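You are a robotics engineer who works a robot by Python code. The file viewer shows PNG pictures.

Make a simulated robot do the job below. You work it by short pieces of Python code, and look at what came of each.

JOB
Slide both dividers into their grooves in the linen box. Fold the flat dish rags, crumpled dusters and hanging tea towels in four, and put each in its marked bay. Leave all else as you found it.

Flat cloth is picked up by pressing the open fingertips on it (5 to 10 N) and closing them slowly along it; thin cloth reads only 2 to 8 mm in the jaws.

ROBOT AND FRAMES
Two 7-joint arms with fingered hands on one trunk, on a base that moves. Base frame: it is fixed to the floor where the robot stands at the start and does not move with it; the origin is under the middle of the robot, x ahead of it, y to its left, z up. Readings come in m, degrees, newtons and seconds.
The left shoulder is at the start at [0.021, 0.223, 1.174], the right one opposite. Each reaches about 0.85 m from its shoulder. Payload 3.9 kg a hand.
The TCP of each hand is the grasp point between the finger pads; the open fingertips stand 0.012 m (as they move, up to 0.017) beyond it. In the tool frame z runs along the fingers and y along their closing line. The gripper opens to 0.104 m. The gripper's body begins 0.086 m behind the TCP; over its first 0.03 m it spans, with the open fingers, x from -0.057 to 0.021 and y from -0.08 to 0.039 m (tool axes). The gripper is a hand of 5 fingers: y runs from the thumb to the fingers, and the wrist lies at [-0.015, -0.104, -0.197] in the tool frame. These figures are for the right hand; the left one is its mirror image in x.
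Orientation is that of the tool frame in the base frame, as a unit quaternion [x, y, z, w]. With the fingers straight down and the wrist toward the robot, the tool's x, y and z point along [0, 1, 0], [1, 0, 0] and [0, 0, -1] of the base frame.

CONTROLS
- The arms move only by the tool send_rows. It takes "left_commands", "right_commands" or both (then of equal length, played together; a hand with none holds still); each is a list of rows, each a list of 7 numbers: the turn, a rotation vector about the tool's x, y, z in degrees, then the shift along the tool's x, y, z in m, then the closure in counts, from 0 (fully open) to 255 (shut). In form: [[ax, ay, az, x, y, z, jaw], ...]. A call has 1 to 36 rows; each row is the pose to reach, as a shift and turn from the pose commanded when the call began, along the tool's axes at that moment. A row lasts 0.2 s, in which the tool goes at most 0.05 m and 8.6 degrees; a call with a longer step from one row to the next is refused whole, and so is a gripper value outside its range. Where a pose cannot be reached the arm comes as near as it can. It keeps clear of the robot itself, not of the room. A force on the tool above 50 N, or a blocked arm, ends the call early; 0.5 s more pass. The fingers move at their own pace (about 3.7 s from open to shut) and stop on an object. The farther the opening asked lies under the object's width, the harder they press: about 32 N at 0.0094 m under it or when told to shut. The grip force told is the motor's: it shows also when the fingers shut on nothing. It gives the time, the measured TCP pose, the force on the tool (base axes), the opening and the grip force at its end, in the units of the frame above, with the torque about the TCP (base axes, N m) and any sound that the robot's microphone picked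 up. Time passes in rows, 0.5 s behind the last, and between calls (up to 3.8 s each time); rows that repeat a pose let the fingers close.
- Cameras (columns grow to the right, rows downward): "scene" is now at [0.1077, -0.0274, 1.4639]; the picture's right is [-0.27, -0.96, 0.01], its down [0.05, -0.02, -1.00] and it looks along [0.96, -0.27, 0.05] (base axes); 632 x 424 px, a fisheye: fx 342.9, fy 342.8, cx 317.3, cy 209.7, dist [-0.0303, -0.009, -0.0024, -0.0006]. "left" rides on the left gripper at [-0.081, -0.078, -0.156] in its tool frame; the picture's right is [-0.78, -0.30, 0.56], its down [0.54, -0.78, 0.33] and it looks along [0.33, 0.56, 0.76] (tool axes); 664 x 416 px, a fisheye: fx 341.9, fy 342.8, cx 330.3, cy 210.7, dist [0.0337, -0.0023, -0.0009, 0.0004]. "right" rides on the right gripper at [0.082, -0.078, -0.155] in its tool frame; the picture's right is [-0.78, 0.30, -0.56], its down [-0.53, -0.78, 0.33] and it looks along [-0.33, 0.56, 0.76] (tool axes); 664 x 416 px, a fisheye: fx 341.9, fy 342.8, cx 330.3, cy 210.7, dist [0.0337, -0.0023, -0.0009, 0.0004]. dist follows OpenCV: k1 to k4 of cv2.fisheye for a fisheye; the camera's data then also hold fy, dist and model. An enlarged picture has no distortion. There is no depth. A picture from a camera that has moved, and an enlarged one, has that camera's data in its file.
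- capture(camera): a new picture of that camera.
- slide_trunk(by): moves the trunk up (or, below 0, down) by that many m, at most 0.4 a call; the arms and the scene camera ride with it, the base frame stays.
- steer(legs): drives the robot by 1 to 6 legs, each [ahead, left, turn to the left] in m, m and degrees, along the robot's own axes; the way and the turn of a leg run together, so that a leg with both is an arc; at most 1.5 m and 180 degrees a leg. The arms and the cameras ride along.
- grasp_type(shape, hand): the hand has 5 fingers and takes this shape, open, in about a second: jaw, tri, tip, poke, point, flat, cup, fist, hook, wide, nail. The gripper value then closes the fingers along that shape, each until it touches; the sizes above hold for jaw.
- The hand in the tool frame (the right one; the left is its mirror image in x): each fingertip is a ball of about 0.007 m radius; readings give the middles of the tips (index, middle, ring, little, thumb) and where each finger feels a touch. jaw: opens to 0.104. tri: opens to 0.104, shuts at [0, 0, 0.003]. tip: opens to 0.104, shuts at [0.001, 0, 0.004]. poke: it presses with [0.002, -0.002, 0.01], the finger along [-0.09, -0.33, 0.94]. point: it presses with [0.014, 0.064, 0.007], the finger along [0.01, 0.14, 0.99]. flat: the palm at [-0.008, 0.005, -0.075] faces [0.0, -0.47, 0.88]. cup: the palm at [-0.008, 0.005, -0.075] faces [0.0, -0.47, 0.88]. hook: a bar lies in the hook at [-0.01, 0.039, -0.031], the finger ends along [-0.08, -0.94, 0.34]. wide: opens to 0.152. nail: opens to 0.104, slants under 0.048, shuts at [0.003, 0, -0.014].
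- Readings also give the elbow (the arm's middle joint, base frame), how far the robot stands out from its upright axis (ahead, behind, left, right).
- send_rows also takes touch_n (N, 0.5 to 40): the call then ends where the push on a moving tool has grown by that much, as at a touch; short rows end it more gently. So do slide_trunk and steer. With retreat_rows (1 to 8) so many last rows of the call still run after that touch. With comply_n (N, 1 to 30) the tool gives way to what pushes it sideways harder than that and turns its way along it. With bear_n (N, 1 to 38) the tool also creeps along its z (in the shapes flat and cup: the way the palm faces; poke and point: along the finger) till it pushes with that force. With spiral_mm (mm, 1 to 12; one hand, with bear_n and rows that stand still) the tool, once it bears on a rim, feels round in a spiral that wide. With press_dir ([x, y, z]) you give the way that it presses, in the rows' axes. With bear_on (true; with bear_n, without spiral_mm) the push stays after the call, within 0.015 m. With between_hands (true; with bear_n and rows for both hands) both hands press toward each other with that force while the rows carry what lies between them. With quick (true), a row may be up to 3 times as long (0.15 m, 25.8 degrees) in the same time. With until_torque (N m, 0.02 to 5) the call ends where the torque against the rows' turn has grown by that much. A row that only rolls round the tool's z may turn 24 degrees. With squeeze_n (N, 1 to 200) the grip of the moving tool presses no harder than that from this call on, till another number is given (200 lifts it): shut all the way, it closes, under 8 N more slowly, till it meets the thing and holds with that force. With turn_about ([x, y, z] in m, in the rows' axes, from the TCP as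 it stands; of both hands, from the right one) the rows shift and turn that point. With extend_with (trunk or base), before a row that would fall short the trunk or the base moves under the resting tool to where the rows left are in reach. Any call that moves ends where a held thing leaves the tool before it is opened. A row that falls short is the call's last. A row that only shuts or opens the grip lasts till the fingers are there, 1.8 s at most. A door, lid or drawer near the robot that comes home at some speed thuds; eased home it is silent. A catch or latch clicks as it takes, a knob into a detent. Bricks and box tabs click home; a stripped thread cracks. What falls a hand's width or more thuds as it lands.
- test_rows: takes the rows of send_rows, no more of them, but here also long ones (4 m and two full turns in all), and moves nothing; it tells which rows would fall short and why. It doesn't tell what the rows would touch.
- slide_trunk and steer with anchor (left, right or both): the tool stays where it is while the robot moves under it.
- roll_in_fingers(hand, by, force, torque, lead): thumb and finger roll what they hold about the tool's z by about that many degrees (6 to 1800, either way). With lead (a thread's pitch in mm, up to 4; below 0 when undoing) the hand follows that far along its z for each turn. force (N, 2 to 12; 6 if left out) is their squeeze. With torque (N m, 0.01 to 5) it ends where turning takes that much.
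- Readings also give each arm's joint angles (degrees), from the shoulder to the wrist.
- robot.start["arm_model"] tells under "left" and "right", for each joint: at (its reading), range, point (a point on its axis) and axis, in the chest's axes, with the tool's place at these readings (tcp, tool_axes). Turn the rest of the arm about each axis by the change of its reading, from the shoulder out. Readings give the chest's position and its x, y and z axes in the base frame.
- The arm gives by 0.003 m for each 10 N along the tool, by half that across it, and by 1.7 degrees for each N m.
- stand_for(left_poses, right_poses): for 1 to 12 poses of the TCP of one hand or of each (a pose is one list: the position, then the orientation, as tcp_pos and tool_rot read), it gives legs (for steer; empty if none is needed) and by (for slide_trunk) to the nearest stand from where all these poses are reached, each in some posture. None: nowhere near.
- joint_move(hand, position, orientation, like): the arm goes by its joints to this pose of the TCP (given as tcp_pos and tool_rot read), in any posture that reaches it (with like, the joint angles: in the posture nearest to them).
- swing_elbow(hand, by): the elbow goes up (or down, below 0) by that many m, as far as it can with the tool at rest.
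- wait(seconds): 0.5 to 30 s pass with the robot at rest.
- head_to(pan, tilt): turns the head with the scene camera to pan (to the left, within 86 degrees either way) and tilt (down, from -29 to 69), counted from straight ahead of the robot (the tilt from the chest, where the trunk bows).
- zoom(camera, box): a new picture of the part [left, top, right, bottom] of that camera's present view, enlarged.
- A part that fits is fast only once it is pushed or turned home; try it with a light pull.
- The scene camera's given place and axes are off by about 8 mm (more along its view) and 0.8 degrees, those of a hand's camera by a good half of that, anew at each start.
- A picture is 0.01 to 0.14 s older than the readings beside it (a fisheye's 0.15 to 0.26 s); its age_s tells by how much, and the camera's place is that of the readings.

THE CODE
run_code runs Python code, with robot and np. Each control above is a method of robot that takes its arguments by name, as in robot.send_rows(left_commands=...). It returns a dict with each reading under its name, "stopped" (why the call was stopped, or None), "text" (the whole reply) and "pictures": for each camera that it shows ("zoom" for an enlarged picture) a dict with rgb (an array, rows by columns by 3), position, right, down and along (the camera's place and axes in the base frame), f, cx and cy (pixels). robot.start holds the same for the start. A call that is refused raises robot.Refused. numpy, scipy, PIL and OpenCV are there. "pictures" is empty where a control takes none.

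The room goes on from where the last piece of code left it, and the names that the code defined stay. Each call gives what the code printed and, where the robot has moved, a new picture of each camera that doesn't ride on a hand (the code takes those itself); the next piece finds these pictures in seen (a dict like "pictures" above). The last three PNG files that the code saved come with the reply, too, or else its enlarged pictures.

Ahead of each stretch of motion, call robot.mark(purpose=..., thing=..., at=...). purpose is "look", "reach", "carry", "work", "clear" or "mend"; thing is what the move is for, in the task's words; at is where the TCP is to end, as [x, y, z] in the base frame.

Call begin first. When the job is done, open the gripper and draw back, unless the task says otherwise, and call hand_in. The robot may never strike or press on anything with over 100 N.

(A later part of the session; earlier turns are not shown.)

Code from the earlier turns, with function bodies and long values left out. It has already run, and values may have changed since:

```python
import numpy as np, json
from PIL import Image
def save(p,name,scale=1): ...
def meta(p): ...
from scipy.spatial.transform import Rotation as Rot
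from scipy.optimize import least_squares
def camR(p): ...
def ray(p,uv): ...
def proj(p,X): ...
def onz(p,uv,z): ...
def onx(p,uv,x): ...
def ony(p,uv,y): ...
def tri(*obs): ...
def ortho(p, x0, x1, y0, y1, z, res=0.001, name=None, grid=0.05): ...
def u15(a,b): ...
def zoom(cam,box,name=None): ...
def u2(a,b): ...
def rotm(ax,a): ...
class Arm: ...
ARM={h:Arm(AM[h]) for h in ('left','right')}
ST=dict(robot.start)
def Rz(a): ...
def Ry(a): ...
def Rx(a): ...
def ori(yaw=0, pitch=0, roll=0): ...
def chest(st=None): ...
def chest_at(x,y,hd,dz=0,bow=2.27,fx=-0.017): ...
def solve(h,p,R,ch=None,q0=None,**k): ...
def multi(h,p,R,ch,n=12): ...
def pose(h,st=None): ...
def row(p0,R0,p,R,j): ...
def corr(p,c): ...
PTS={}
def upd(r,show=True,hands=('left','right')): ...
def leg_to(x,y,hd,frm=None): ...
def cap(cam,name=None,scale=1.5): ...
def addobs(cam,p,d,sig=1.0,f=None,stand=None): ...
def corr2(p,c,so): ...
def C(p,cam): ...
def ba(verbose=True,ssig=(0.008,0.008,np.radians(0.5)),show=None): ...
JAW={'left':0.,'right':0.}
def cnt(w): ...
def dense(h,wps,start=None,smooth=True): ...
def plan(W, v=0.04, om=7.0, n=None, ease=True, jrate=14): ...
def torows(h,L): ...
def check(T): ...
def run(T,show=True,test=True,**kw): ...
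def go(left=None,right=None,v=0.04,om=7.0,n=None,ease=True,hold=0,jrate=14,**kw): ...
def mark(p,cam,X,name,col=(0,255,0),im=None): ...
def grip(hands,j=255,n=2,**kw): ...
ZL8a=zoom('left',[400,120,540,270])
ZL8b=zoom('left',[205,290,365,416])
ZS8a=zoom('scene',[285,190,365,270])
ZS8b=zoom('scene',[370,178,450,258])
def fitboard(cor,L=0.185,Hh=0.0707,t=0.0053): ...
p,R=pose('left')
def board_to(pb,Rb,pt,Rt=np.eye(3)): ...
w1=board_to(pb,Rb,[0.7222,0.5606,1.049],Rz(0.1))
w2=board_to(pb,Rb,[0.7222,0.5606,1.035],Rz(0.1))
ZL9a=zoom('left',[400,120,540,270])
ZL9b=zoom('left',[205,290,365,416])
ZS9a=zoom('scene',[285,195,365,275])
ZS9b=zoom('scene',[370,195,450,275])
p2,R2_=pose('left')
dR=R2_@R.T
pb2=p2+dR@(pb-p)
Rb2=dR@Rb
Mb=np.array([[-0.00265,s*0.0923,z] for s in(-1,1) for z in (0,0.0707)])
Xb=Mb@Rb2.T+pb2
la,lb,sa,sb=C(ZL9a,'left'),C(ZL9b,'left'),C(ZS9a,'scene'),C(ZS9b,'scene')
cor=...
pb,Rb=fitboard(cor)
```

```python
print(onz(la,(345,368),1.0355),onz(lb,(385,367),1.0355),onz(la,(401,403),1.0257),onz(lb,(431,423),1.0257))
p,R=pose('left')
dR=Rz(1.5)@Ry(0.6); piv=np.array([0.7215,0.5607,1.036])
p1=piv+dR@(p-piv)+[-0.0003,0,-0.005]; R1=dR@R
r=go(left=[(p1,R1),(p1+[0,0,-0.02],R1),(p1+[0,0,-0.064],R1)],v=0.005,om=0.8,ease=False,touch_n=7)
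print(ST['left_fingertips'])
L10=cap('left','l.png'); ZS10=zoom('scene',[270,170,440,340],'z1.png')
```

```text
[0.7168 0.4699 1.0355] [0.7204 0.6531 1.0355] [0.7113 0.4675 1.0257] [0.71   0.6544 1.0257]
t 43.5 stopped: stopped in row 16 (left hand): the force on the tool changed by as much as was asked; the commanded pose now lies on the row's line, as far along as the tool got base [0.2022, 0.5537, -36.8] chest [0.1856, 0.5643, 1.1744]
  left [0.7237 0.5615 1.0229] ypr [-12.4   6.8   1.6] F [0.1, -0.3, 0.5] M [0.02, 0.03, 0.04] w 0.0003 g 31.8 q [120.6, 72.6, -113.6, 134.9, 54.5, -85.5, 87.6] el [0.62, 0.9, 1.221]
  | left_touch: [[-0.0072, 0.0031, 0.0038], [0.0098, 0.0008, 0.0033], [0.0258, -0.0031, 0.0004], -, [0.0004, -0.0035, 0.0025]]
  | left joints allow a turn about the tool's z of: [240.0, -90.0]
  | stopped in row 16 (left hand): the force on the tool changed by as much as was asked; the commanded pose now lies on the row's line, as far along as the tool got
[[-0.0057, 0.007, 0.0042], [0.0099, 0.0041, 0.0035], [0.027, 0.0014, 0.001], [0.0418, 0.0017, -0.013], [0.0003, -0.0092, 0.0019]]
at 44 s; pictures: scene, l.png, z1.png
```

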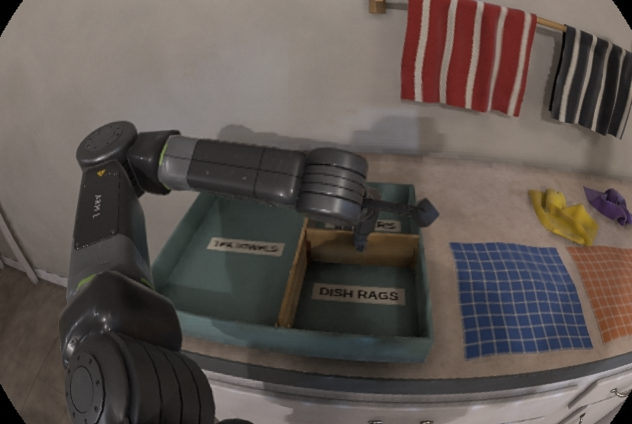

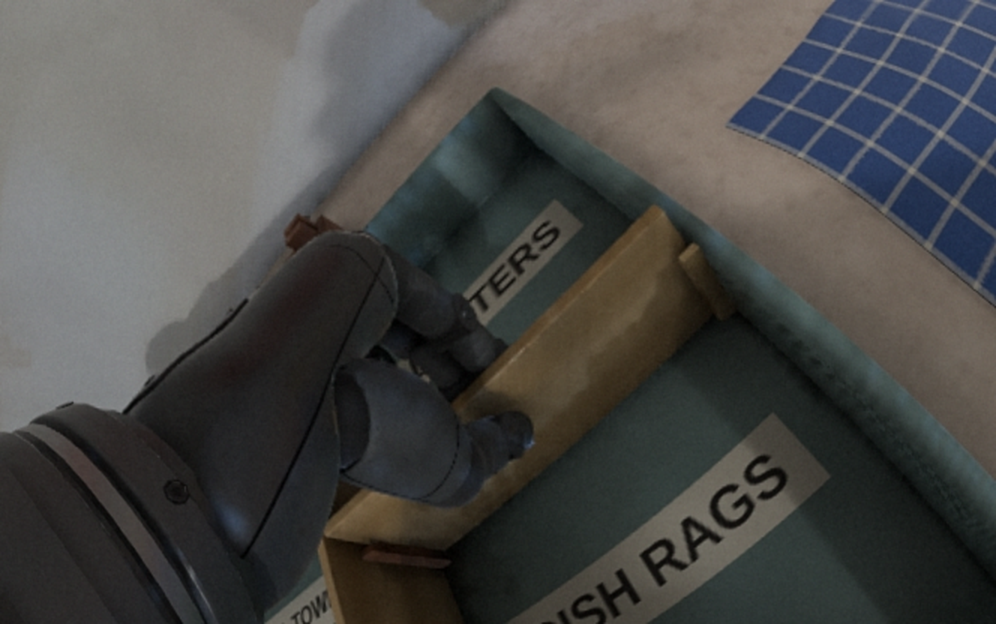

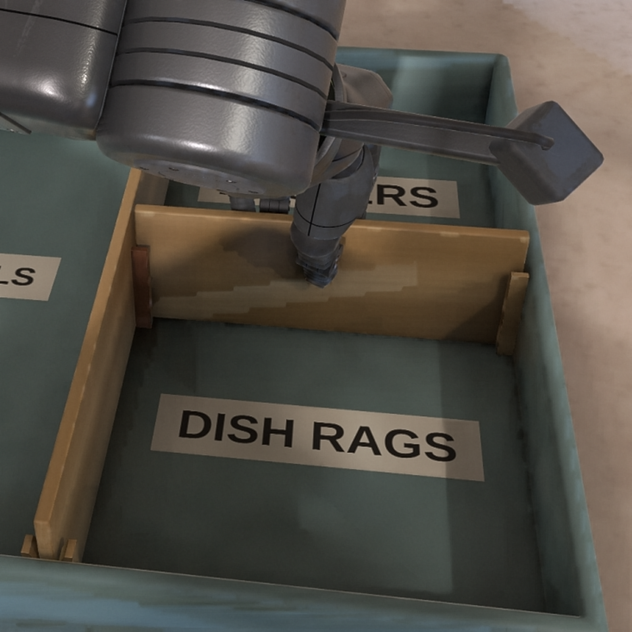

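```python
for stand in [(0.12,0.12,0),(0.14,0.14,0)]:
    print(stand); ch=chest_at(*stand)
    q=[110,50,-100,110,70,-85,70]
    for p,R in [([0.666,0.372,0.975],ori(0)),([0.72,0.372,1.13],ori(0)),([0.57,0.372,0.985],ori(0,30)),([0.635,0.262,0.975],ori(-90)),([0.635,0.262,1.2],ori(-90)),([0.70,0.56,1.12],ori(0)),([0.57,0.56,1.0],ori(0,20)),([0.666,0.08,0.975],ori(0)),([0.72,0.08,1.13],ori(0)),([0.57,0.08,0.985],ori(0,30)),([0.635,-0.028,0.975],ori(-90))]:
        q,e,a,el=solve('left',p,R,ch,q); print('  L',p,q.round(0),round(e,3),round(a,1),el.round(2))
    q=ST['right_joint angles']
    for p,R in [([0.6,0.0,1.25],ori(0)),([0.666,0.153,0.975],ori(0)),([0.72,0.153,1.13],ori(0)),([0.57,0.153,0.985],ori(0,30)),([0.666,-0.136,0.975],ori(0)),([0.72,-0.136,1.13],ori(0)),([0.57,-0.136,0.985],ori(0,30))]:
        q,e,a,el=solve('right',p,R,ch,q); print('  R',p,q.round(0),round(e,3),round(a,1),el.round(2))
print({k:PTS[k] for k in PTS if k[0] in 'bo'})
```

```text
(0.12, 0.12, 0)
  L [0.666, 0.372, 0.975] [ 86.  55. -82. 104.  59. -70.  53.] 0.0 0.0 [0.35 0.6  1.15]
  L [0.72, 0.372, 1.13] [104.  44. -81.  83.  73. -79.  39.] 0.0 0.0 [0.38 0.56 1.23]
  L [0.57, 0.372, 0.985] [ 62.  75. -75. 140.   8. -66.  83.] 0.0 0.0 [0.24 0.65 1.12]
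  L [0.635, 0.262, 0.975] [ 79.  39. -69.  80. 107. -78. -53.] 0.0 0.0 [0.4  0.53 1.12]
  L [0.635, 0.262, 1.2] [105.  32. -69.  64. 118. -96. -46.] 0.0 0.0 [0.42 0.5  1.25]
  L [0.7, 0.56, 1.12] [100.  61. -75.  73.  79. -76.  12.] 0.0 0.0 [0.32 0.62 1.2 ]
  L [0.57, 0.56, 1.0] [ 69.  98. -74. 120.  54. -33.  44.] 0.0 0.0 [0.12 0.67 1.19]
  L [0.666, 0.08, 0.975] [ 91.  11. -89.  86.  53. -82.  78.] 0.0 0.0 [0.47 0.38 1.17]
  L [0.72, 0.08, 1.13] [109.   4. -87.  64.  71. -82.  61.] 0.0 0.0 [0.46 0.35 1.27]
  L [0.57, 0.08, 0.985] [  90.   10. -102.  120.   19. -105.  107.] 0.0 0.0 [0.47 0.38 1.15]
  L [0.635, -0.028, 0.975] [ 84.  -1. -75.  57.  96. -68. -37.] 0.0 0.0 [0.47 0.32 1.13]
  R [0.6, 0.0, 1.25] [-37. 146.  72.  95. 101. -79.  60.] 0.011 1.7 [ 0.33 -0.27  1.39]
  R [0.666, 0.153, 0.975] [-65. 146.  69.  97.  65. -68.  94.] 0.197 22.5 [ 0.41 -0.27  1.28]
  R [0.72, 0.153, 1.13] [-64. 146.  81.  80.  79. -77.  72.] 0.218 23.6 [ 0.4  -0.27  1.28]
  R [0.57, 0.153, 0.985] [ -65.  146.   65.  131.   30. -106.  131.] 0.224 30.0 [ 0.41 -0.27  1.28]
  R [0.666, -0.136, 0.975] [-51. 137.  38. 104.  73. -40.  69.] 0.0 0.0 [ 0.35 -0.32  1.31]
  R [0.72, -0.136, 1.13] [-48. 141.  54.  83.  98. -56.  40.] 0.0 0.0 [ 0.35 -0.3   1.33]
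  R [0.57, -0.136, 0.985] [-47. 121.  23. 140.   1. -63. 117.] 0.0 0.0 [ 0.28 -0.38  1.27]
(0.14, 0.14, 0)
  L [0.666, 0.372, 0.975] [ 87.  55. -83. 109.  57. -72.  58.] 0.0 0.0 [0.37 0.62 1.16]
  L [0.72, 0.372, 1.13] [106.  45. -83.  89.  74. -81.  44.] 0.0 0.0 [0.4  0.58 1.23]
  L [0.57, 0.372, 0.985] [ 62.  72. -76. 143.   6. -73.  84.] 0.012 1.6 [0.27 0.67 1.12]
  L [0.635, 0.262, 0.975] [ 79.  40. -70.  86. 106. -75. -48.] 0.0 0.0 [0.42 0.56 1.12]
  L [0.635, 0.262, 1.2] [105.  32. -68.  71. 118. -94. -41.] 0.0 0.0 [0.44 0.52 1.24]
  L [0.7, 0.56, 1.12] [100.  63. -75.  82.  79. -77.  18.] 0.0 0.0 [0.32 0.65 1.2 ]
  L [0.57, 0.56, 1.0] [ 69. 101. -75. 126.  48. -34.  50.] 0.0 0.0 [0.13 0.69 1.19]
  L [0.666, 0.08, 0.975] [ 93.   8. -91.  88.  54. -83.  82.] 0.0 0.0 [0.49 0.39 1.18]
  L [0.72, 0.08, 1.13] [110.   3. -89.  67.  72. -83.  65.] 0.0 0.0 [0.47 0.36 1.28]
  L [0.57, 0.08, 0.985] [  95.    4. -106.  120.   25. -107.  115.] 0.0 0.0 [0.49 0.37 1.18]
  L [0.635, -0.028, 0.975] [ 85.  -2. -77.  60.  95. -66. -32.] 0.0 0.0 [0.49 0.33 1.14]
  R [0.6, 0.0, 1.25] [-32. 144.  68. 100. 103. -77.  60.] 0.0 0.0 [ 0.33 -0.26  1.4 ]
  R [0.666, 0.153, 0.975] [-65. 146.  69. 102.  64. -69.  95.] 0.164 19.3 [ 0.43 -0.25  1.28]
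  R [0.72, 0.153, 1.13] [-63. 146.  81.  84.  79. -77.  72.] 0.18 20.2 [ 0.42 -0.25  1.29]
  R [0.57, 0.153, 0.985] [ -65.  146.   64.  136.   30. -108.  132.] 0.202 28.2 [ 0.43 -0.25  1.28]
  R [0.666, -0.136, 0.975] [-47. 133.  34. 108.  71. -39.  68.] 0.0 0.0 [ 0.35 -0.32  1.31]
  R [0.72, -0.136, 1.13] [-44. 137.  51.  87.  98. -56.  40.] 0.0 0.0 [ 0.35 -0.3   1.34]
  R [0.57, -0.136, 0.985] [-40. 112.  17. 143.  -2. -60. 112.] 0.0 0.0 [ 0.26 -0.38  1.26]
{'bFL': array([0.8   , 0.3892, 0.965 ]), 'bFR': array([0.7956, 0.1301, 0.9664]), 'bNL': array([0.5373, 0.395 , 0.9662]), 'bNR': array([0.5335, 0.1368, 0.9679]), 'oFL': array([0.8015, 0.0972, 0.9639]), 'oFR': array([ 0.799 , -0.1616,  0.9629]), 'oNL': array([0.5391, 0.1035, 0.964 ]), 'oNR': array([ 0.5342, -0.1531,  0.9672])}
at 44 s; pictures: none, as the robot has not moved
```

```python
q0=np.array(ST['right_joint angles']); ch=chest_at(0,0,0)
def pathdev(h,qa,qb,ch):
    P=np.array([ch[1]@ARM[h].fk(qa+(qb-qa)*t)[0]+ch[0] for t in np.linspace(0,1,21)])
    a,b=P[0],P[-1]; t=np.clip((P-a)@(b-a)/((b-a)@(b-a)),0,1)
    return np.linalg.norm(P-(a+np.outer(t,b-a)),axis=1).max().round(3),P[:,2].min().round(3),P[:,1].min().round(3),P[10].round(2)
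for tgt in [(0.54,0.03,1.08),(0.5,-0.1,1.12),(0.45,-0.2,1.15),(0.45,-0.3,1.15),(0.45,-0.35,1.2)]:
    for qs in ([100,55,-85,100,70,-80,50],[60,55,-45,100,70,-80,50]):
        q,e,a,el=solve('right',tgt,ori(0),ch,qs,center=0.0); print(tgt,q.round(0),round(e,3),el.round(2),pathdev('right',q0,q,ch))
p0,Rr=pose('right'); hd=ST['robot x, y, heading']
def W(v): return Rz(hd[2])@np.array(v)+[hd[0],hd[1],0]
T=plan({'right':[(W((0.47,-0.25,1.2)),ori(hd[2])),(W((0.54,0.03,1.08)),ori(hd[2]))]}); print(check(T))
T=plan({'right':[(W((0.54,0.03,1.08)),ori(hd[2])),(W((0.54,0.03,0.975)),ori(hd[2]))]}); print(check(T))
```

```text
(0.54, 0.03, 1.08) [103.  12. -86.  86.  64. -87.  74.] 0.0 [ 0.34 -0.27  1.24] (np.float64(0.471), np.float64(1.025), np.float64(-0.62), array([ 0.43, -0.56,  1.09]))
(0.54, 0.03, 1.08) [  88.    8.  -65.   86.   47. -101.   64.] 0.0 [ 0.35 -0.25  1.16] (np.float64(0.504), np.float64(0.981), np.float64(-0.631), array([ 0.4 , -0.59,  1.07]))
(0.5, -0.1, 1.12) [107.  34. -82. 105.  71. -90.  70.] 0.0 [ 0.29 -0.39  1.25] (np.float64(0.407), np.float64(1.099), np.float64(-0.587), array([ 0.38, -0.56,  1.17]))
(0.5, -0.1, 1.12) [  87.   28.  -56.  105.   56. -108.   61.] 0.0 [ 0.32 -0.36  1.16] (np.float64(0.427), np.float64(1.064), np.float64(-0.593), array([ 0.36, -0.57,  1.16]))
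(0.45, -0.2, 1.15) [111.  53. -78. 116.  79. -92.  62.] 0.0 [ 0.22 -0.47  1.25] (np.float64(0.354), np.float64(1.146), np.float64(-0.562), array([ 0.34, -0.55,  1.23]))
(0.45, -0.2, 1.15) [  87.   45.  -47.  116.   67. -110.   56.] 0.0 [ 0.27 -0.44  1.16] (np.float64(0.357), np.float64(1.124), np.float64(-0.56), array([ 0.33, -0.55,  1.22]))
(0.45, -0.3, 1.15) [110.  67. -78. 114.  81. -88.  46.] 0.0 [ 0.16 -0.52  1.22] (np.float64(0.324), np.float64(1.148), np.float64(-0.575), array([ 0.31, -0.57,  1.27]))
(0.45, -0.3, 1.15) [  82.   60.  -41.  114.   72. -103.   42.] 0.0 [ 0.2  -0.5   1.16] (np.float64(0.307), np.float64(1.142), np.float64(-0.562), array([ 0.32, -0.56,  1.27]))
(0.45, -0.35, 1.2) [115.  69. -75. 105.  85. -93.  35.] 0.0 [ 0.15 -0.52  1.23] (np.float64(0.308), np.float64(1.186), np.float64(-0.587), array([ 0.29, -0.59,  1.29]))
(0.45, -0.35, 1.2) [  88.   61.  -39.  105.   75. -107.   33.] 0.0 [ 0.19 -0.5   1.18] (np.float64(0.292), np.float64(1.183), np.float64(-0.575), array([ 0.3 , -0.57,  1.29]))
right hand would fall short: row 14, 15, 16, 17 (row 14: joint 1, 2 at its end (1 is at the shoulder); short by 0.021 m and 0.0 degrees; another posture of the arm reaches the last pose; with extend_with the robot looks for a place from which the rows are in reach)
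right fingertips at the last pose, as now bent (base frame): [[0.702, 0.225, 1.078], [0.692, 0.21, 1.077], [0.682, 0.197, 1.081], [0.672, 0.186, 1.1], [0.604, 0.29, 1.079]]
right hand would fall short: row 2, 3, 4, 5, 6, 7, 8, 9, 10, 11, 12, 13, 14, 15, 16, 17 (row 2: joint 2 at its end (1 is at the shoulder); short by 0.032 m and 1.0 degrees; another posture of the arm reaches the last pose; with extend_with the robot looks for a place from which the rows are in reach)
right fingertips at the last pose, as now bent (base frame): [[0.702, 0.225, 0.973], [0.692, 0.21, 0.972], [0.682, 0.197, 0.976], [0.672, 0.186, 0.995], [0.604, 0.29, 0.974]]
at 44 s; pictures: scene
```

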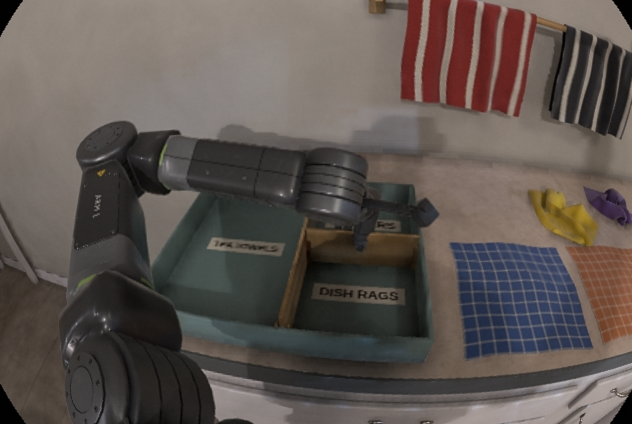

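```python
robot.mark(purpose="clear", thing="short divider", at=[0.69,0.52,1.15])
p,R=pose('left')
JAW['left']=cnt(0.03); T=plan({'left':[(p+[0,0,0.05],R,cnt(0.036)),([0.715,0.50,1.15],ori(-32),cnt(0.055))]},v=0.035)
T['left']=[(p,R,cnt(0.03))]+T['left']
r=run(T)
ZS11=zoom('scene',[130,150,450,380],'z1.png')
robot.mark(purpose="reach", thing="blue dish rag", at=[0.666,0.372,1.15])
lg=leg_to(0.12,0.13,0); print(lg)
r=upd(robot.steer(legs=[lg]))
r=upd(robot.head_to(pan=8,tilt=42),False)
S12=cap('scene','s.png',2)
```

```text
t 46.8 stopped: None base [0.2022, 0.5537, -36.8] chest [0.1855, 0.5644, 1.175]
  left [0.7149 0.5005 1.1498] ypr [-32.1   0.1  -0.1] F [0.2, -0.3, -0.1] M [0.03, 0.02, 0.0] w 0.0545 g 0.1 q [129.7, 62.7, -100.5, 117.0, 83.9, -83.4, 58.7] el [0.629, 0.862, 1.273]
  | left joints allow a turn about the tool's z of: [170.0, -140.0]
[0.056712682998568756, -0.4354310440409612, 36.8]
t 50.1 stopped: None base [0.1157, 0.1242, -0.9] chest [0.0943, 0.1248, 1.175]
  left [0.5599 0.3845 1.1497] ypr [ 4.   0.2 -0. ] F [0.2, -0.1, 0.0] M [0.01, 0.02, -0.01] w 0.0546 g 0.0 q [129.7, 62.7, -100.5, 117.0, 83.8, -83.4, 58.9] el [0.277, 0.627, 1.273]
  right [ 0.5258 -0.1318  1.4513] ypr [-1.  -0.   0.2] F [0.1, -0.2, 0.0] M [0.02, 0.01, 0.0] w 0.1037 g 0.1 q [-21.3, 146.6, 73.9, 62.7, 111.4, -101.9, 28.3] el [0.246, -0.265, 1.432]
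at 51 s; pictures: scene, z1.png, s.png
```

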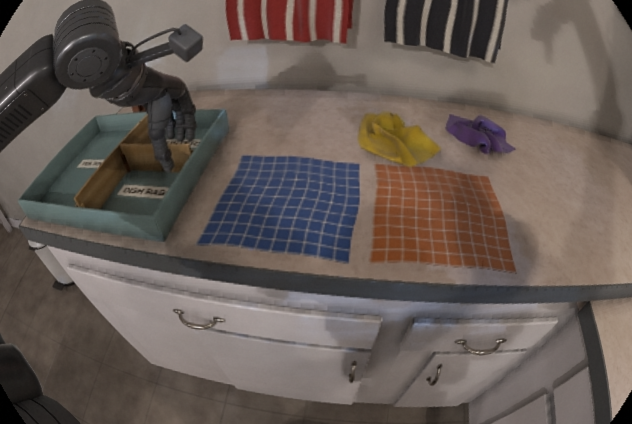

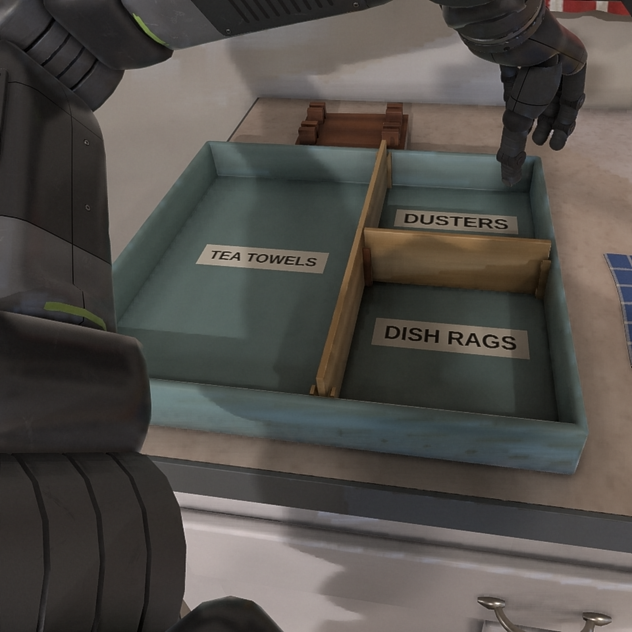

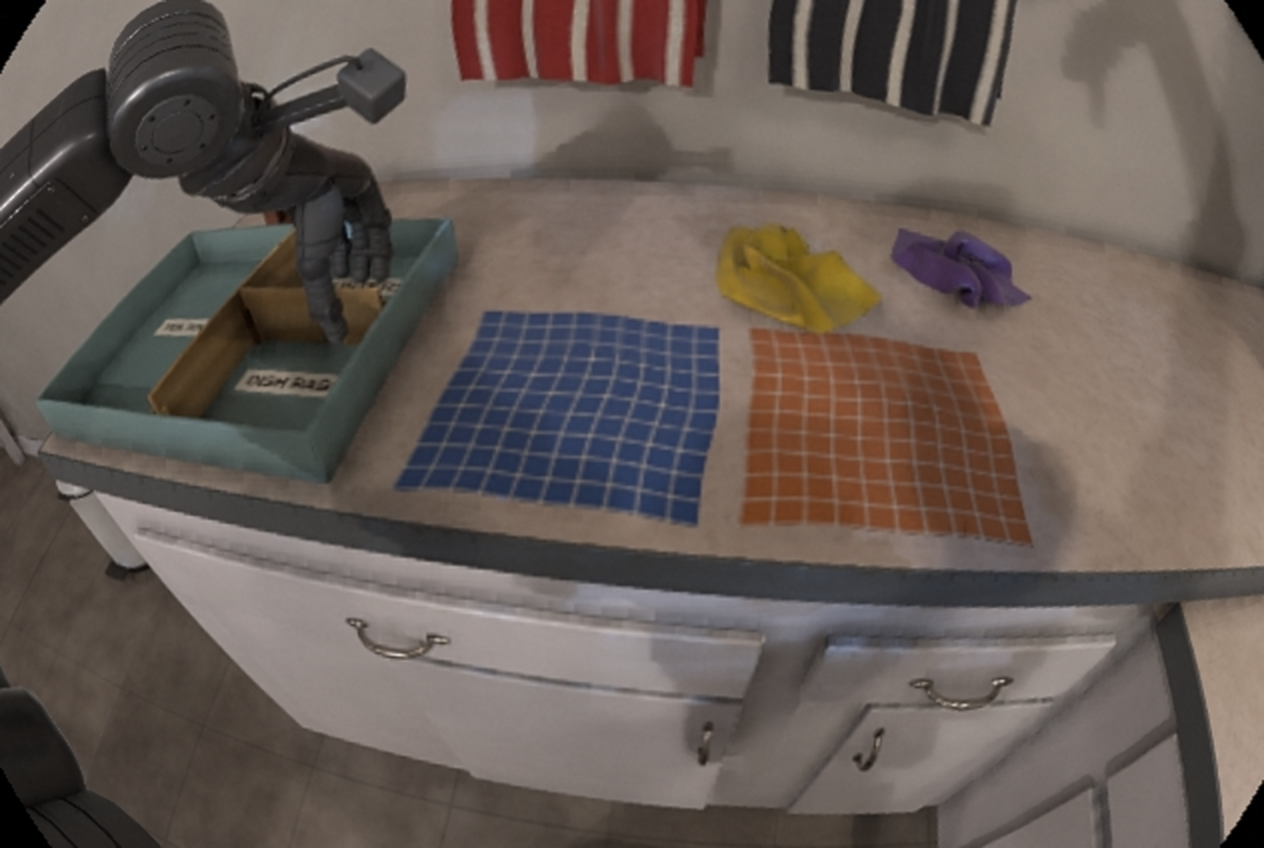

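```python
CUR=2
H=0.964
ZS12=zoom('scene',[190,130,380,280])
ortho(C(ZS12,'scene'),0.48,0.86,0.08,0.46,H+0.002,res=0.0005,name='o.png');
robot.mark(purpose="reach", thing="blue dish rag", at=[0.666,0.153,0.975])
try:
    r=upd(robot.joint_move(hand='right',position=[0.655,0.12,1.09],orientation=list(Rot.from_matrix(ori(0)).as_quat()),like=[103,15,-86,86,64,-87,74]))
except robot.Refused as e: print('refused',e)
```

```text
t 58.1 stopped: None base [0.1157, 0.1242, -0.9] chest [0.0954, 0.1266, 1.1752]
  left [0.5606 0.3859 1.1491] ypr [ 4.  -0.  -0.2] F [0.3, 0.1, -0.1] M [-0.01, 0.03, -0.02] w 0.0546 g 0.0 q [130.3, 62.6, -101.3, 117.1, 84.0, -83.1, 59.0] el [0.277, 0.627, 1.275]
  right [0.6552 0.1198 1.0898] ypr [ 0.2 -0.2  0. ] F [0.1, -0.2, -0.1] M [0.03, 0.01, 0.01] w 0.1038 g 0.0 q [101.5, 16.0, -81.8, 88.6, 63.7, -88.8, 70.1] el [0.445, -0.175, 1.229]
at 58 s; pictures: scene, o.png
```

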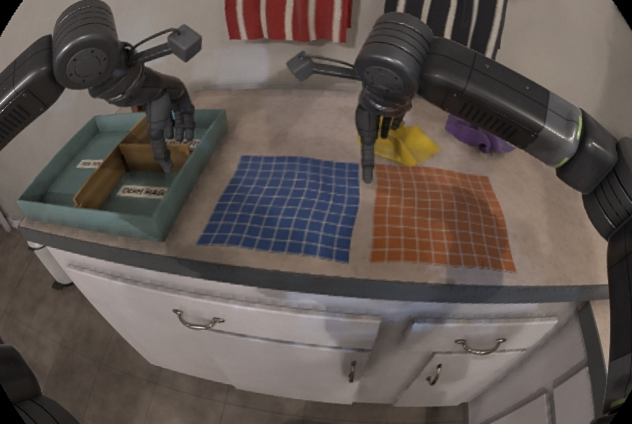

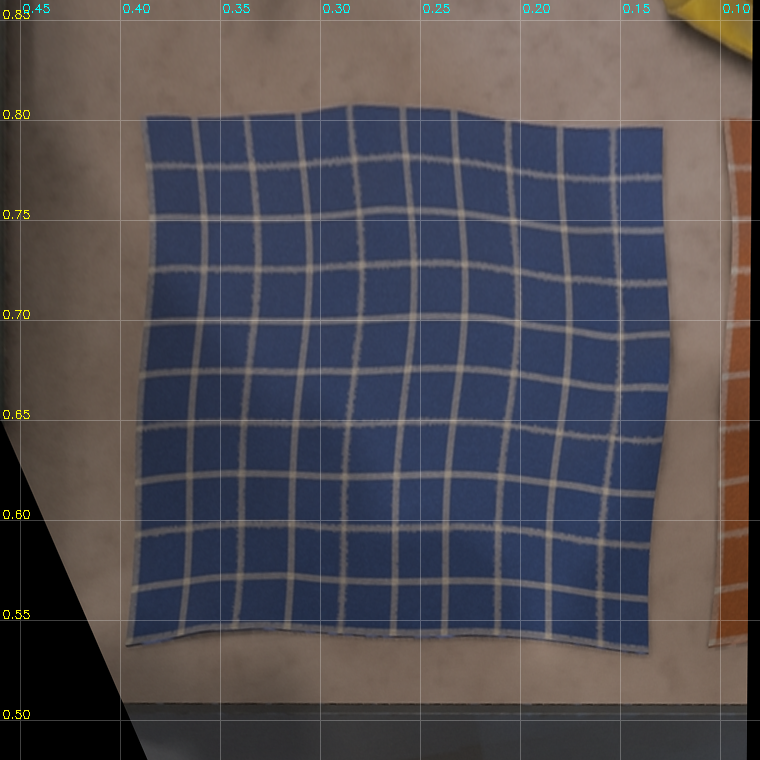

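```python
robot.mark(purpose="reach", thing="blue dish rag", at=[0.671,0.369,0.977])
W_={'left':[([0.655,0.369,1.05],ori(-4),cnt(0.055)),([0.671,0.369,0.988],ori(-4),cnt(0.055))],
    'right':[([0.665,0.143,1.04],ori(3),cnt(0.065)),([0.668,0.149,0.988],ori(3),cnt(0.055))]}
T=plan(W_,v=0.035); print(len(T['left']),check(T))
r=run(T)
L13=cap('left','l.png'); R13=cap('right','r.png'); ZS13=zoom('scene',[190,90,400,290],'z1.png')
```

```text
11 every row is in reach
left fingertips at the last pose, as now bent (base frame): [[0.704, 0.361, 0.984], [0.705, 0.378, 0.985], [0.707, 0.393, 0.989], [0.71, 0.408, 1.001], [0.634, 0.371, 0.985]]
right fingertips at the last pose, as now bent (base frame): [[0.726, 0.158, 0.985], [0.728, 0.141, 0.984], [0.729, 0.124, 0.988], [0.727, 0.109, 1.007], [0.609, 0.146, 0.986]]
t 61.3 stopped: None base [0.1157, 0.1242, -0.9] chest [0.096, 0.1266, 1.1755]
  left [0.6708 0.3697 0.9876] ypr [-4.1 -0.1 -0.1] F [0.2, -0.2, -0.4] M [0.02, 0.0, -0.01] w 0.0546 g 0.1 q [107.1, 53.5, -107.8, 101.3, 68.5, -57.3, 53.1] el [0.346, 0.596, 1.223]
  right [0.6682 0.1491 0.9883] ypr [ 2.8 -0.  -0.3] F [0.0, -0.2, 0.1] M [0.01, 0.01, 0.01] w 0.0547 g 0.1 q [93.0, 12.3, -88.9, 86.0, 55.4, -79.4, 73.0] el [0.454, -0.154, 1.18]
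  | left joints allow a turn about the tool's z of: [130.0, -160.0]
  | right joints allow a turn about the tool's z of: [90.0, -120.0]
at 61 s; pictures: scene, l.png, r.png, z1.png
```

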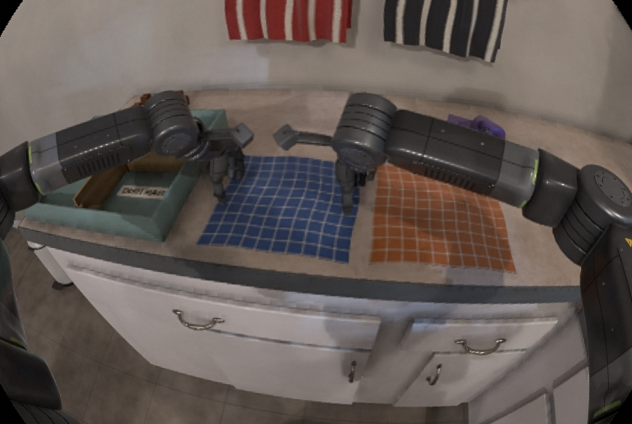

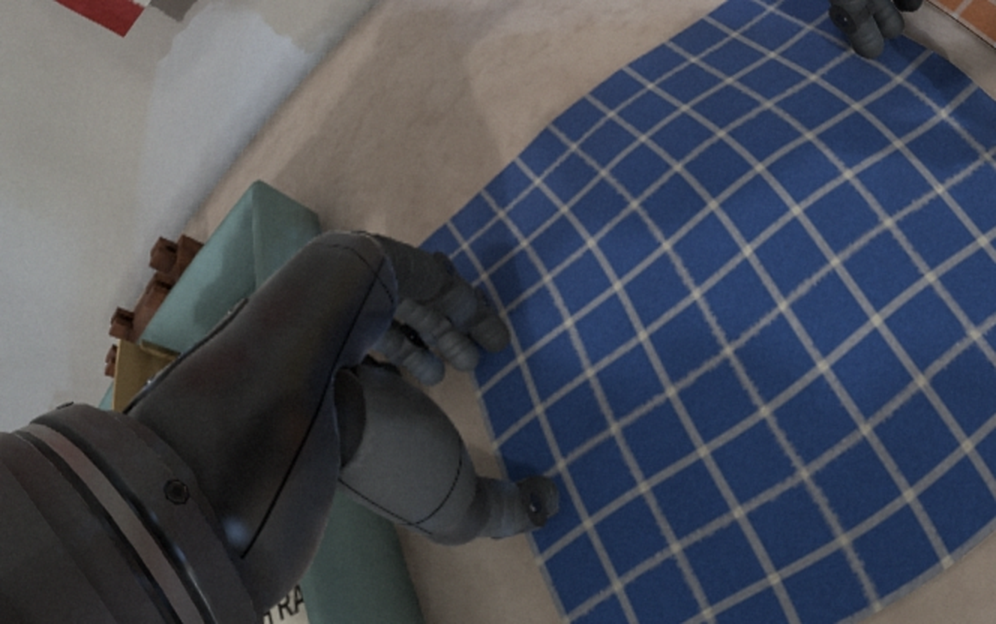

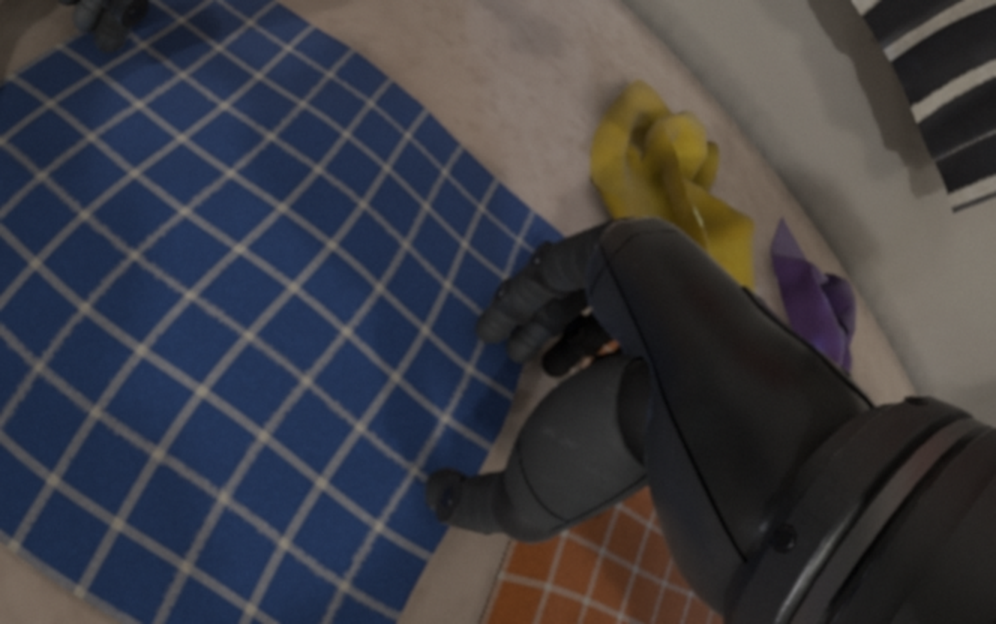

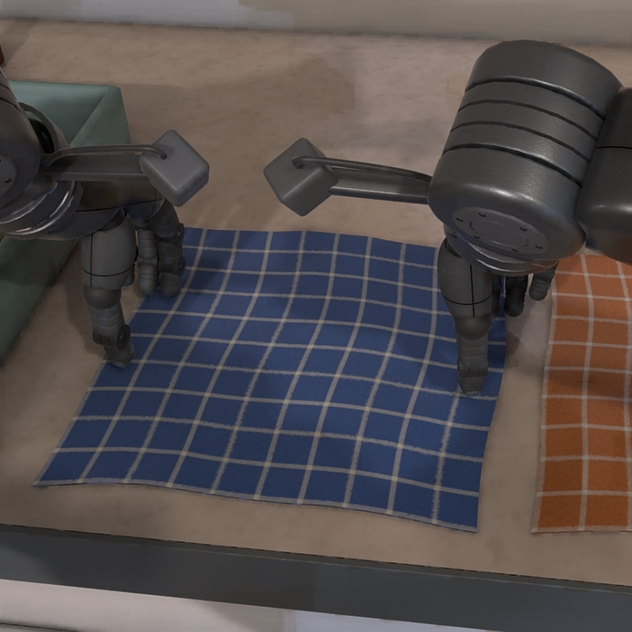

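```python
def pinch(hands,bear=7,nstill=6,nclose=12,nhold=3,**kw):
    cm={}
    for h in hands:
        js=[JAW[h]]*nstill+list(np.linspace(JAW[h],255,nclose+1)[1:])+[255]*nhold
        cm[h+'_commands']=[[0,0,0,0,0,0,float(j)] for j in js]
    r=robot.send_rows(**cm,bear_n=bear,**kw)
    for h in hands: JAW[h]=255
    upd(r,hands=hands)
    for h in hands: print(h,'tips',ST[h+'_fingertips'])
    return r
robot.mark(purpose="work", thing="blue dish rag", at=[0.671,0.369,0.977])
r=pinch(['left','right'])
L14=cap('left','l.png'); R14=cap('right','r.png'); ZS14=zoom('scene',[190,110,380,280],'z1.png')
```

```text
t 65.6 stopped: stopped in row 12 (left hand): the held thing left the tool; the commanded pose is now the measured one base [0.1157, 0.1242, -0.9] chest [0.0952, 0.1263, 1.1755]
  left [0.6719 0.3682 0.9783] ypr [-4.1  0.6 -0.2] F [-0.1, -0.3, 4.6] M [0.01, -0.03, -0.01] w 0.0295 g 0.0 q [105.5, 53.5, -107.7, 101.4, 66.4, -56.2, 54.3] el [0.347, 0.596, 1.217]
  right [0.6689 0.1503 0.978 ] ypr [ 2.8  0.4 -0.3] F [0.0, -0.1, 2.0] M [0.03, 0.01, 0.02] w 0.0213 g 3.2 q [91.8, 12.2, -89.2, 85.9, 53.8, -78.7, 73.5] el [0.454, -0.153, 1.172]
  | left_mean force: [0.49, -0.16, 4.68]
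  | right_mean force: [0.45, 0.09, 4.93]
  | left joints allow a turn about the tool's z of: [140.0, -160.0]
  | right joints allow a turn about the tool's z of: [90.0, -120.0]
  | stopped in row 12 (left hand): the held thing left the tool; the commanded pose is now the measured one
left tips [[-0.0056, 0.0235, 0.0044], [0.0108, 0.0212, 0.0042], [0.0271, 0.0211, 0.0005], [0.0418, 0.0247, -0.0117], [-0.0005, -0.0219, 0.0026]]
right tips [[0.0059, 0.017, 0.003], [-0.011, 0.0196, 0.0027], [-0.0278, 0.0145, 0.0006], [-0.0438, 0.0165, -0.0124], [0.0013, -0.0133, 0.0026]]
at 66 s; pictures: scene, l.png, r.png, z1.png
```

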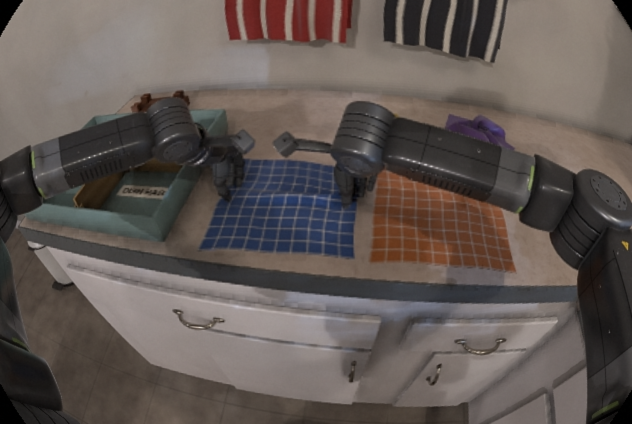

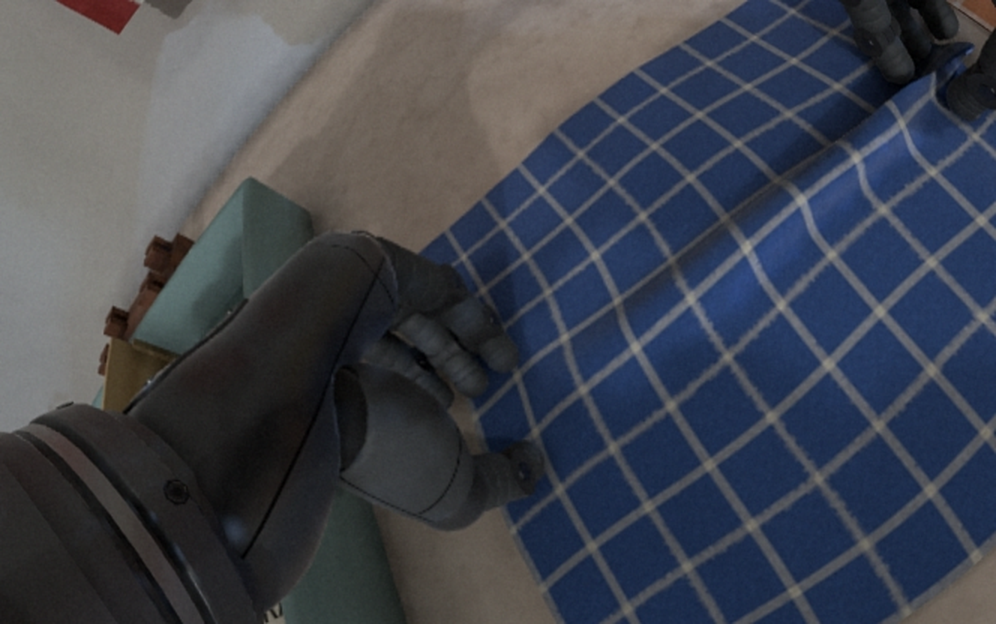

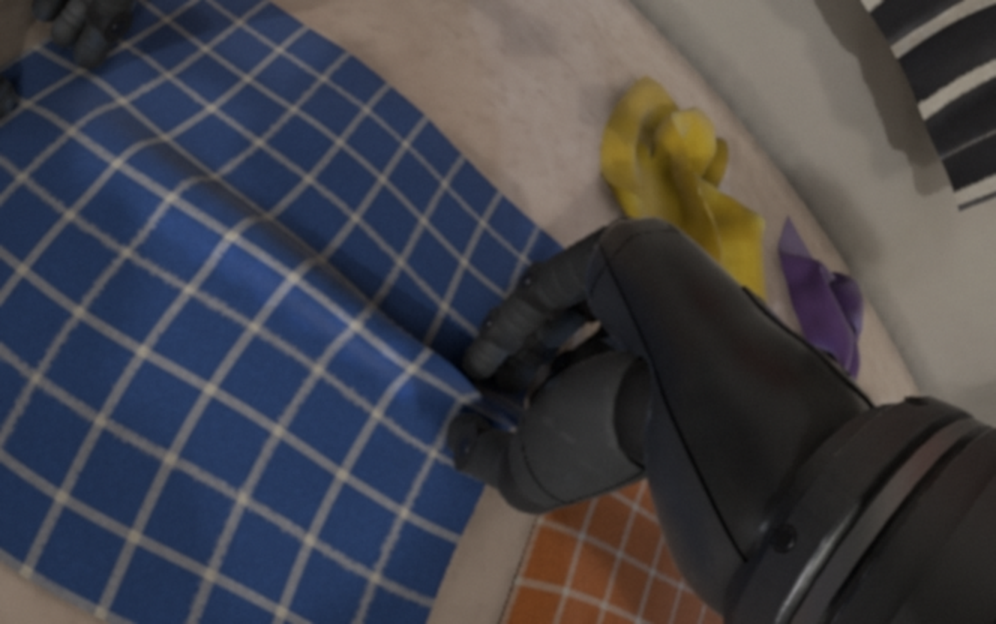

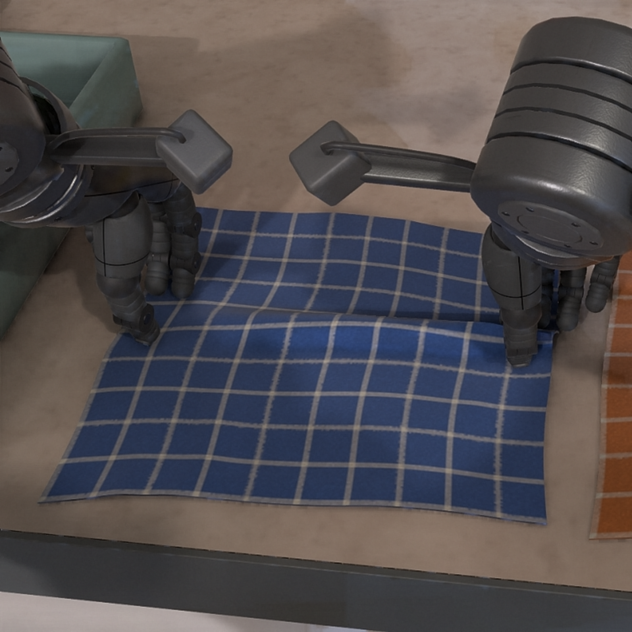

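```python
a=zoom('left',[270,180,430,350]); b=zoom('right',[270,180,430,350]); Image.fromarray(np.hstack([a['rgb'],b['rgb']])).save('z1.png')
zoom('left',[540,0,664,110],'z2.png'); print(r['text'])
```

```text
t: 65.6
left_tcp_pos: [0.6719, 0.3682, 0.9783]
left_tool_rot: [0.732, 0.681, 0.002, 0.005]
left_wrist_force: [-0.1, -0.3, 4.6]
left_mean force: [0.49, -0.16, 4.68]
left_moment: [0.01, -0.03, -0.01]
left_gripper_width: 0.0295
left_grasp_force: 0.0
left_shape: jaw
left_fingertips: [[-0.0056, 0.0235, 0.0044], [0.0108, 0.0212, 0.0042], [0.0271, 0.0211, 0.0005], [0.0418, 0.0247, -0.0117], [-0.0005, -0.0219, 0.0026]]
left_joint angles: [105.5, 53.5, -107.7, 101.4, 66.4, -56.2, 54.3]
left_elbow: [0.347, 0.596, 1.217]
right_tcp_pos: [0.6689, 0.1503, 0.978]
right_tool_rot: [0.69, 0.724, 0.001, 0.004]
right_wrist_force: [0.0, -0.1, 2.0]
right_mean force: [0.45, 0.09, 4.93]
right_moment: [0.03, 0.01, 0.02]
right_gripper_width: 0.0213
right_grasp_force: 3.2
right_shape: jaw
right_fingertips: [[0.0059, 0.017, 0.003], [-0.011, 0.0196, 0.0027], [-0.0278, 0.0145, 0.0006], [-0.0438, 0.0165, -0.0124], [0.0013, -0.0133, 0.0026]]
right_joint angles: [91.8, 12.2, -89.2, 85.9, 53.8, -78.7, 73.5]
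right_elbow: [0.454, -0.153, 1.172]
left joints allow a turn about the tool's z of: [140.0, -160.0]
right joints allow a turn about the tool's z of: [90.0, -120.0]
trunk travel left (down, up): [-0.29, 0.101]
robot x, y, heading: [0.1157, 0.1242, -0.9]
stands out: [0.62, 0.37, 0.55, 0.33]
chest position: [0.0952, 0.1263, 1.1755]
chest axes: [[0.9991, -0.0159, -0.0398], [0.0159, 0.9999, -0.0011], [0.0398, 0.0005, 0.9992]]
head pan, tilt: [8.0, 41.9]
stopped in row 12 (left hand): the held thing left the tool; the commanded pose is now the measured one
at 66 s; pictures: z1.png, z2.png
```

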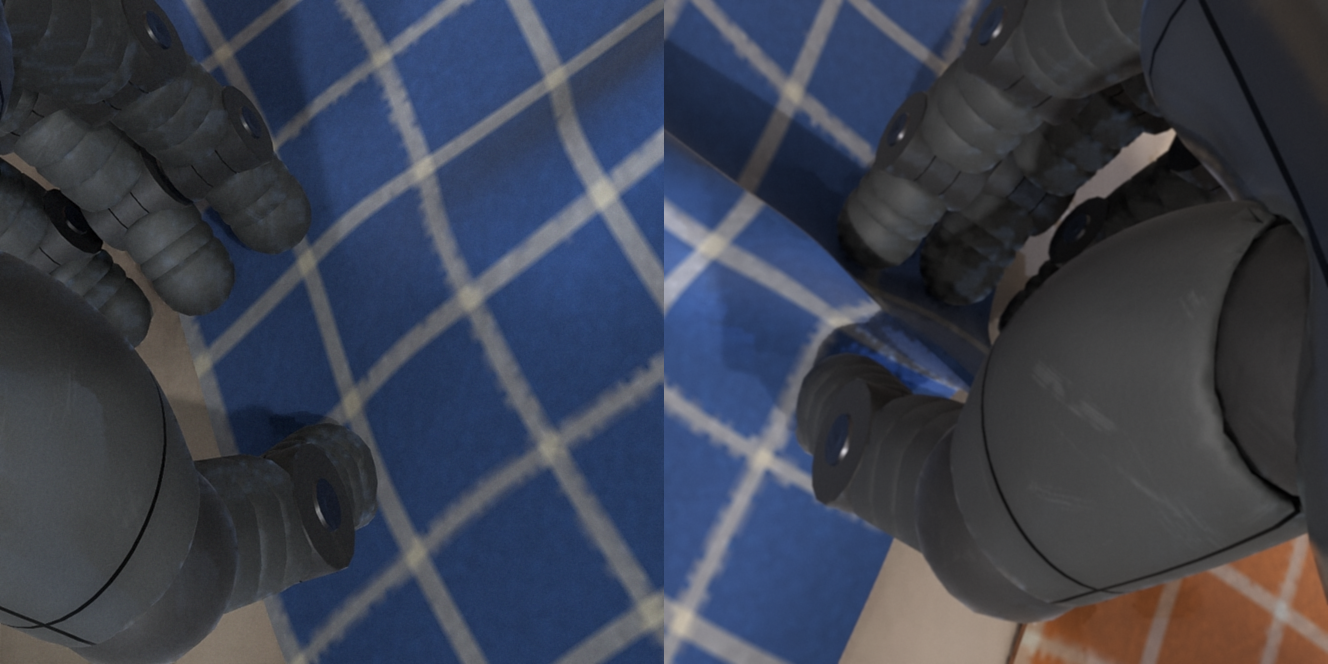

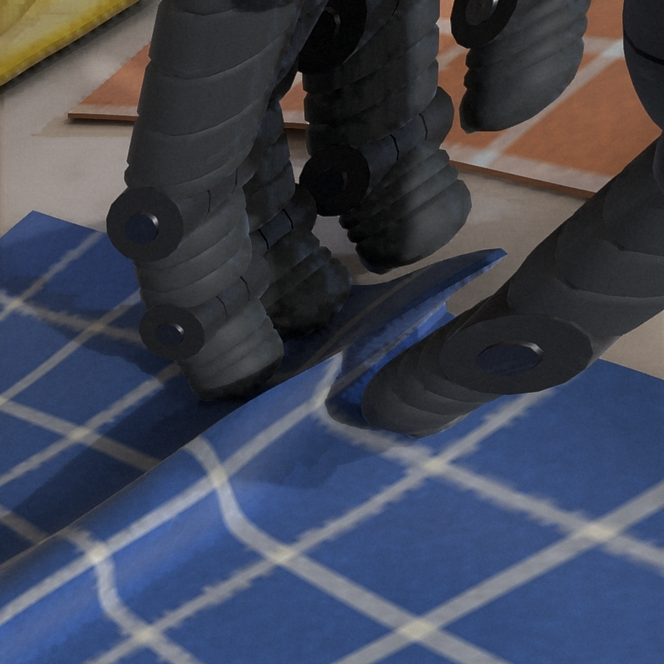

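```python
ca=C(a,'left'); print([onz(ca,uv,0.968) for uv in [(305,255),(350,395),(412,555)]])
ortho(C(ZS14,'scene'),0.48,0.86,0.08,0.46,H+0.003,res=0.0005,name='o.png');
```

```text
[array([0.6876, 0.3605, 0.968 ]), array([0.6619, 0.3637, 0.968 ]), array([0.6357, 0.3653, 0.968 ])]
at 66 s; pictures: o.png
```

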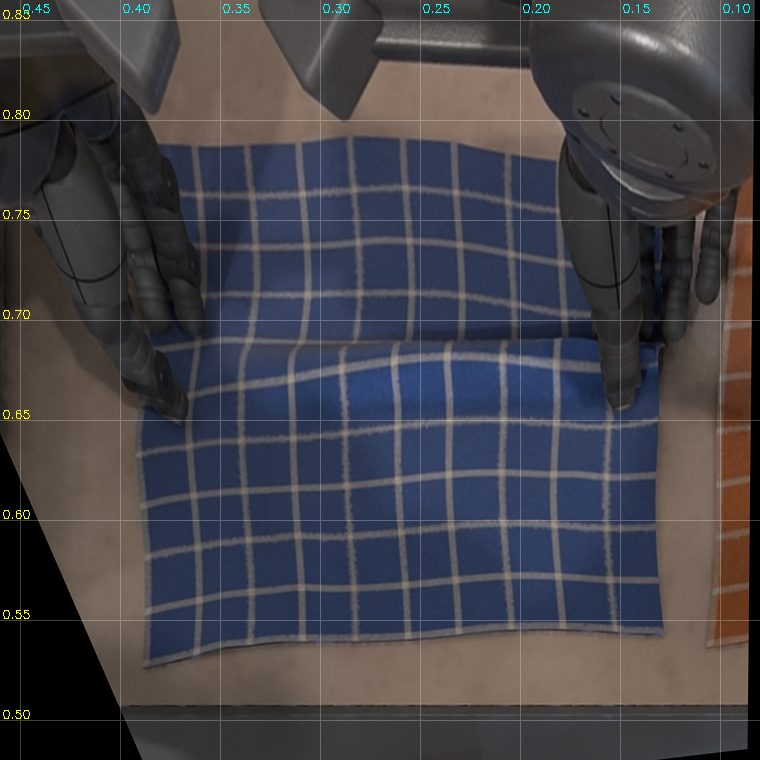

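```python
JAW['left']=cnt(0.0295); JAW['right']=cnt(0.0213)
robot.mark(purpose="mend", thing="blue dish rag", at=[0.662,0.367,0.978])
p,R=pose('left')
T=plan({'left':[(p+[0,0,0.008],ori(-4,1),cnt(0.0295))]},n=1); 
T['left']+=[(np.array([0.672-0.01*s,0.368-0.001*s,0.9865-0.003*s*s]),ori(-4,1+s),cnt(0.08)) for s in np.linspace(0.1,1,9)]
r=run(T)
js={'left':[cnt(0.08)]*5+list(np.linspace(cnt(0.08),255,17)[1:])+[255]*3,'right':list(np.linspace(cnt(0.0213),255,7)[1:])+[255]*18}
robot.mark(purpose="work", thing="blue dish rag", at=[0.662,0.367,0.977])
r=upd(robot.send_rows(left_commands=[[0,0,0,0,0,0,float(j)] for j in js['left']],right_commands=[[0,0,0,0,0,0,float(j)] for j in js['right']],bear_n=7))
JAW['left']=JAW['right']=255
print(ST['left_fingertips'],ST['right_fingertips'])
L15=cap('left','l.png'); R15=cap('right','r.png'); ZS15=zoom('scene',[190,110,380,280],'z1.png')
```

```text
t 68.2 stopped: None base [0.1157, 0.1242, -0.9] chest [0.0956, 0.1267, 1.1755]
  left [0.6623 0.3672 0.9819] ypr [-4.1  1.8  0.1] F [0.4, 0.0, 0.0] M [0.0, 0.05, -0.03] w 0.0803 g 0.0 q [105.8, 55.1, -107.3, 105.0, 63.8, -57.0, 56.7] el [0.34, 0.602, 1.217]
  | left joints allow a turn about the tool's z of: [180.0, -150.0]
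t 76.1 stopped: None base [0.1157, 0.1242, -0.9] chest [0.0938, 0.1262, 1.1755]
  left [0.6624 0.3668 0.9777] ypr [-4.1  2.4  0. ] F [-1.3, -0.8, 7.9] M [-0.04, -0.04, 0.0] w 0.0066 g 31.8 q [104.8, 55.2, -107.1, 104.9, 62.7, -56.3, 57.1] el [0.34, 0.602, 1.213]
  right [0.6686 0.1509 0.9778] ypr [ 2.8  0.7 -0.1] F [0.7, 0.6, 6.8] M [0.03, -0.09, 0.02] w 0.006 g 32.0 q [91.5, 12.1, -89.1, 85.8, 53.4, -78.5, 73.5] el [0.454, -0.153, 1.171]
  | left_mean force: [0.03, -0.3, 6.81]
  | right_mean force: [0.5, 0.2, 7.1]
  | right_touch: [[0.0069, 0.0129, 0.012], -, -, -, -]
  | left joints allow a turn about the tool's z of: [180.0, -150.0]
  | right joints allow a turn about the tool's z of: [90.0, -120.0]
[[-0.0041, 0.0126, 0.0038], [0.0113, 0.0106, 0.003], [0.0266, 0.0061, 0.0], [0.0415, 0.008, -0.0122], [0.0001, -0.0007, -0.0006]] [[0.0037, 0.0115, 0.0041], [-0.0116, 0.011, 0.0025], [-0.0274, 0.0072, -0.0001], [-0.0436, 0.0083, -0.0123], [0.0016, 0.0015, -0.0011]]
at 76 s; pictures: scene, l.png, r.png, z1.png
```

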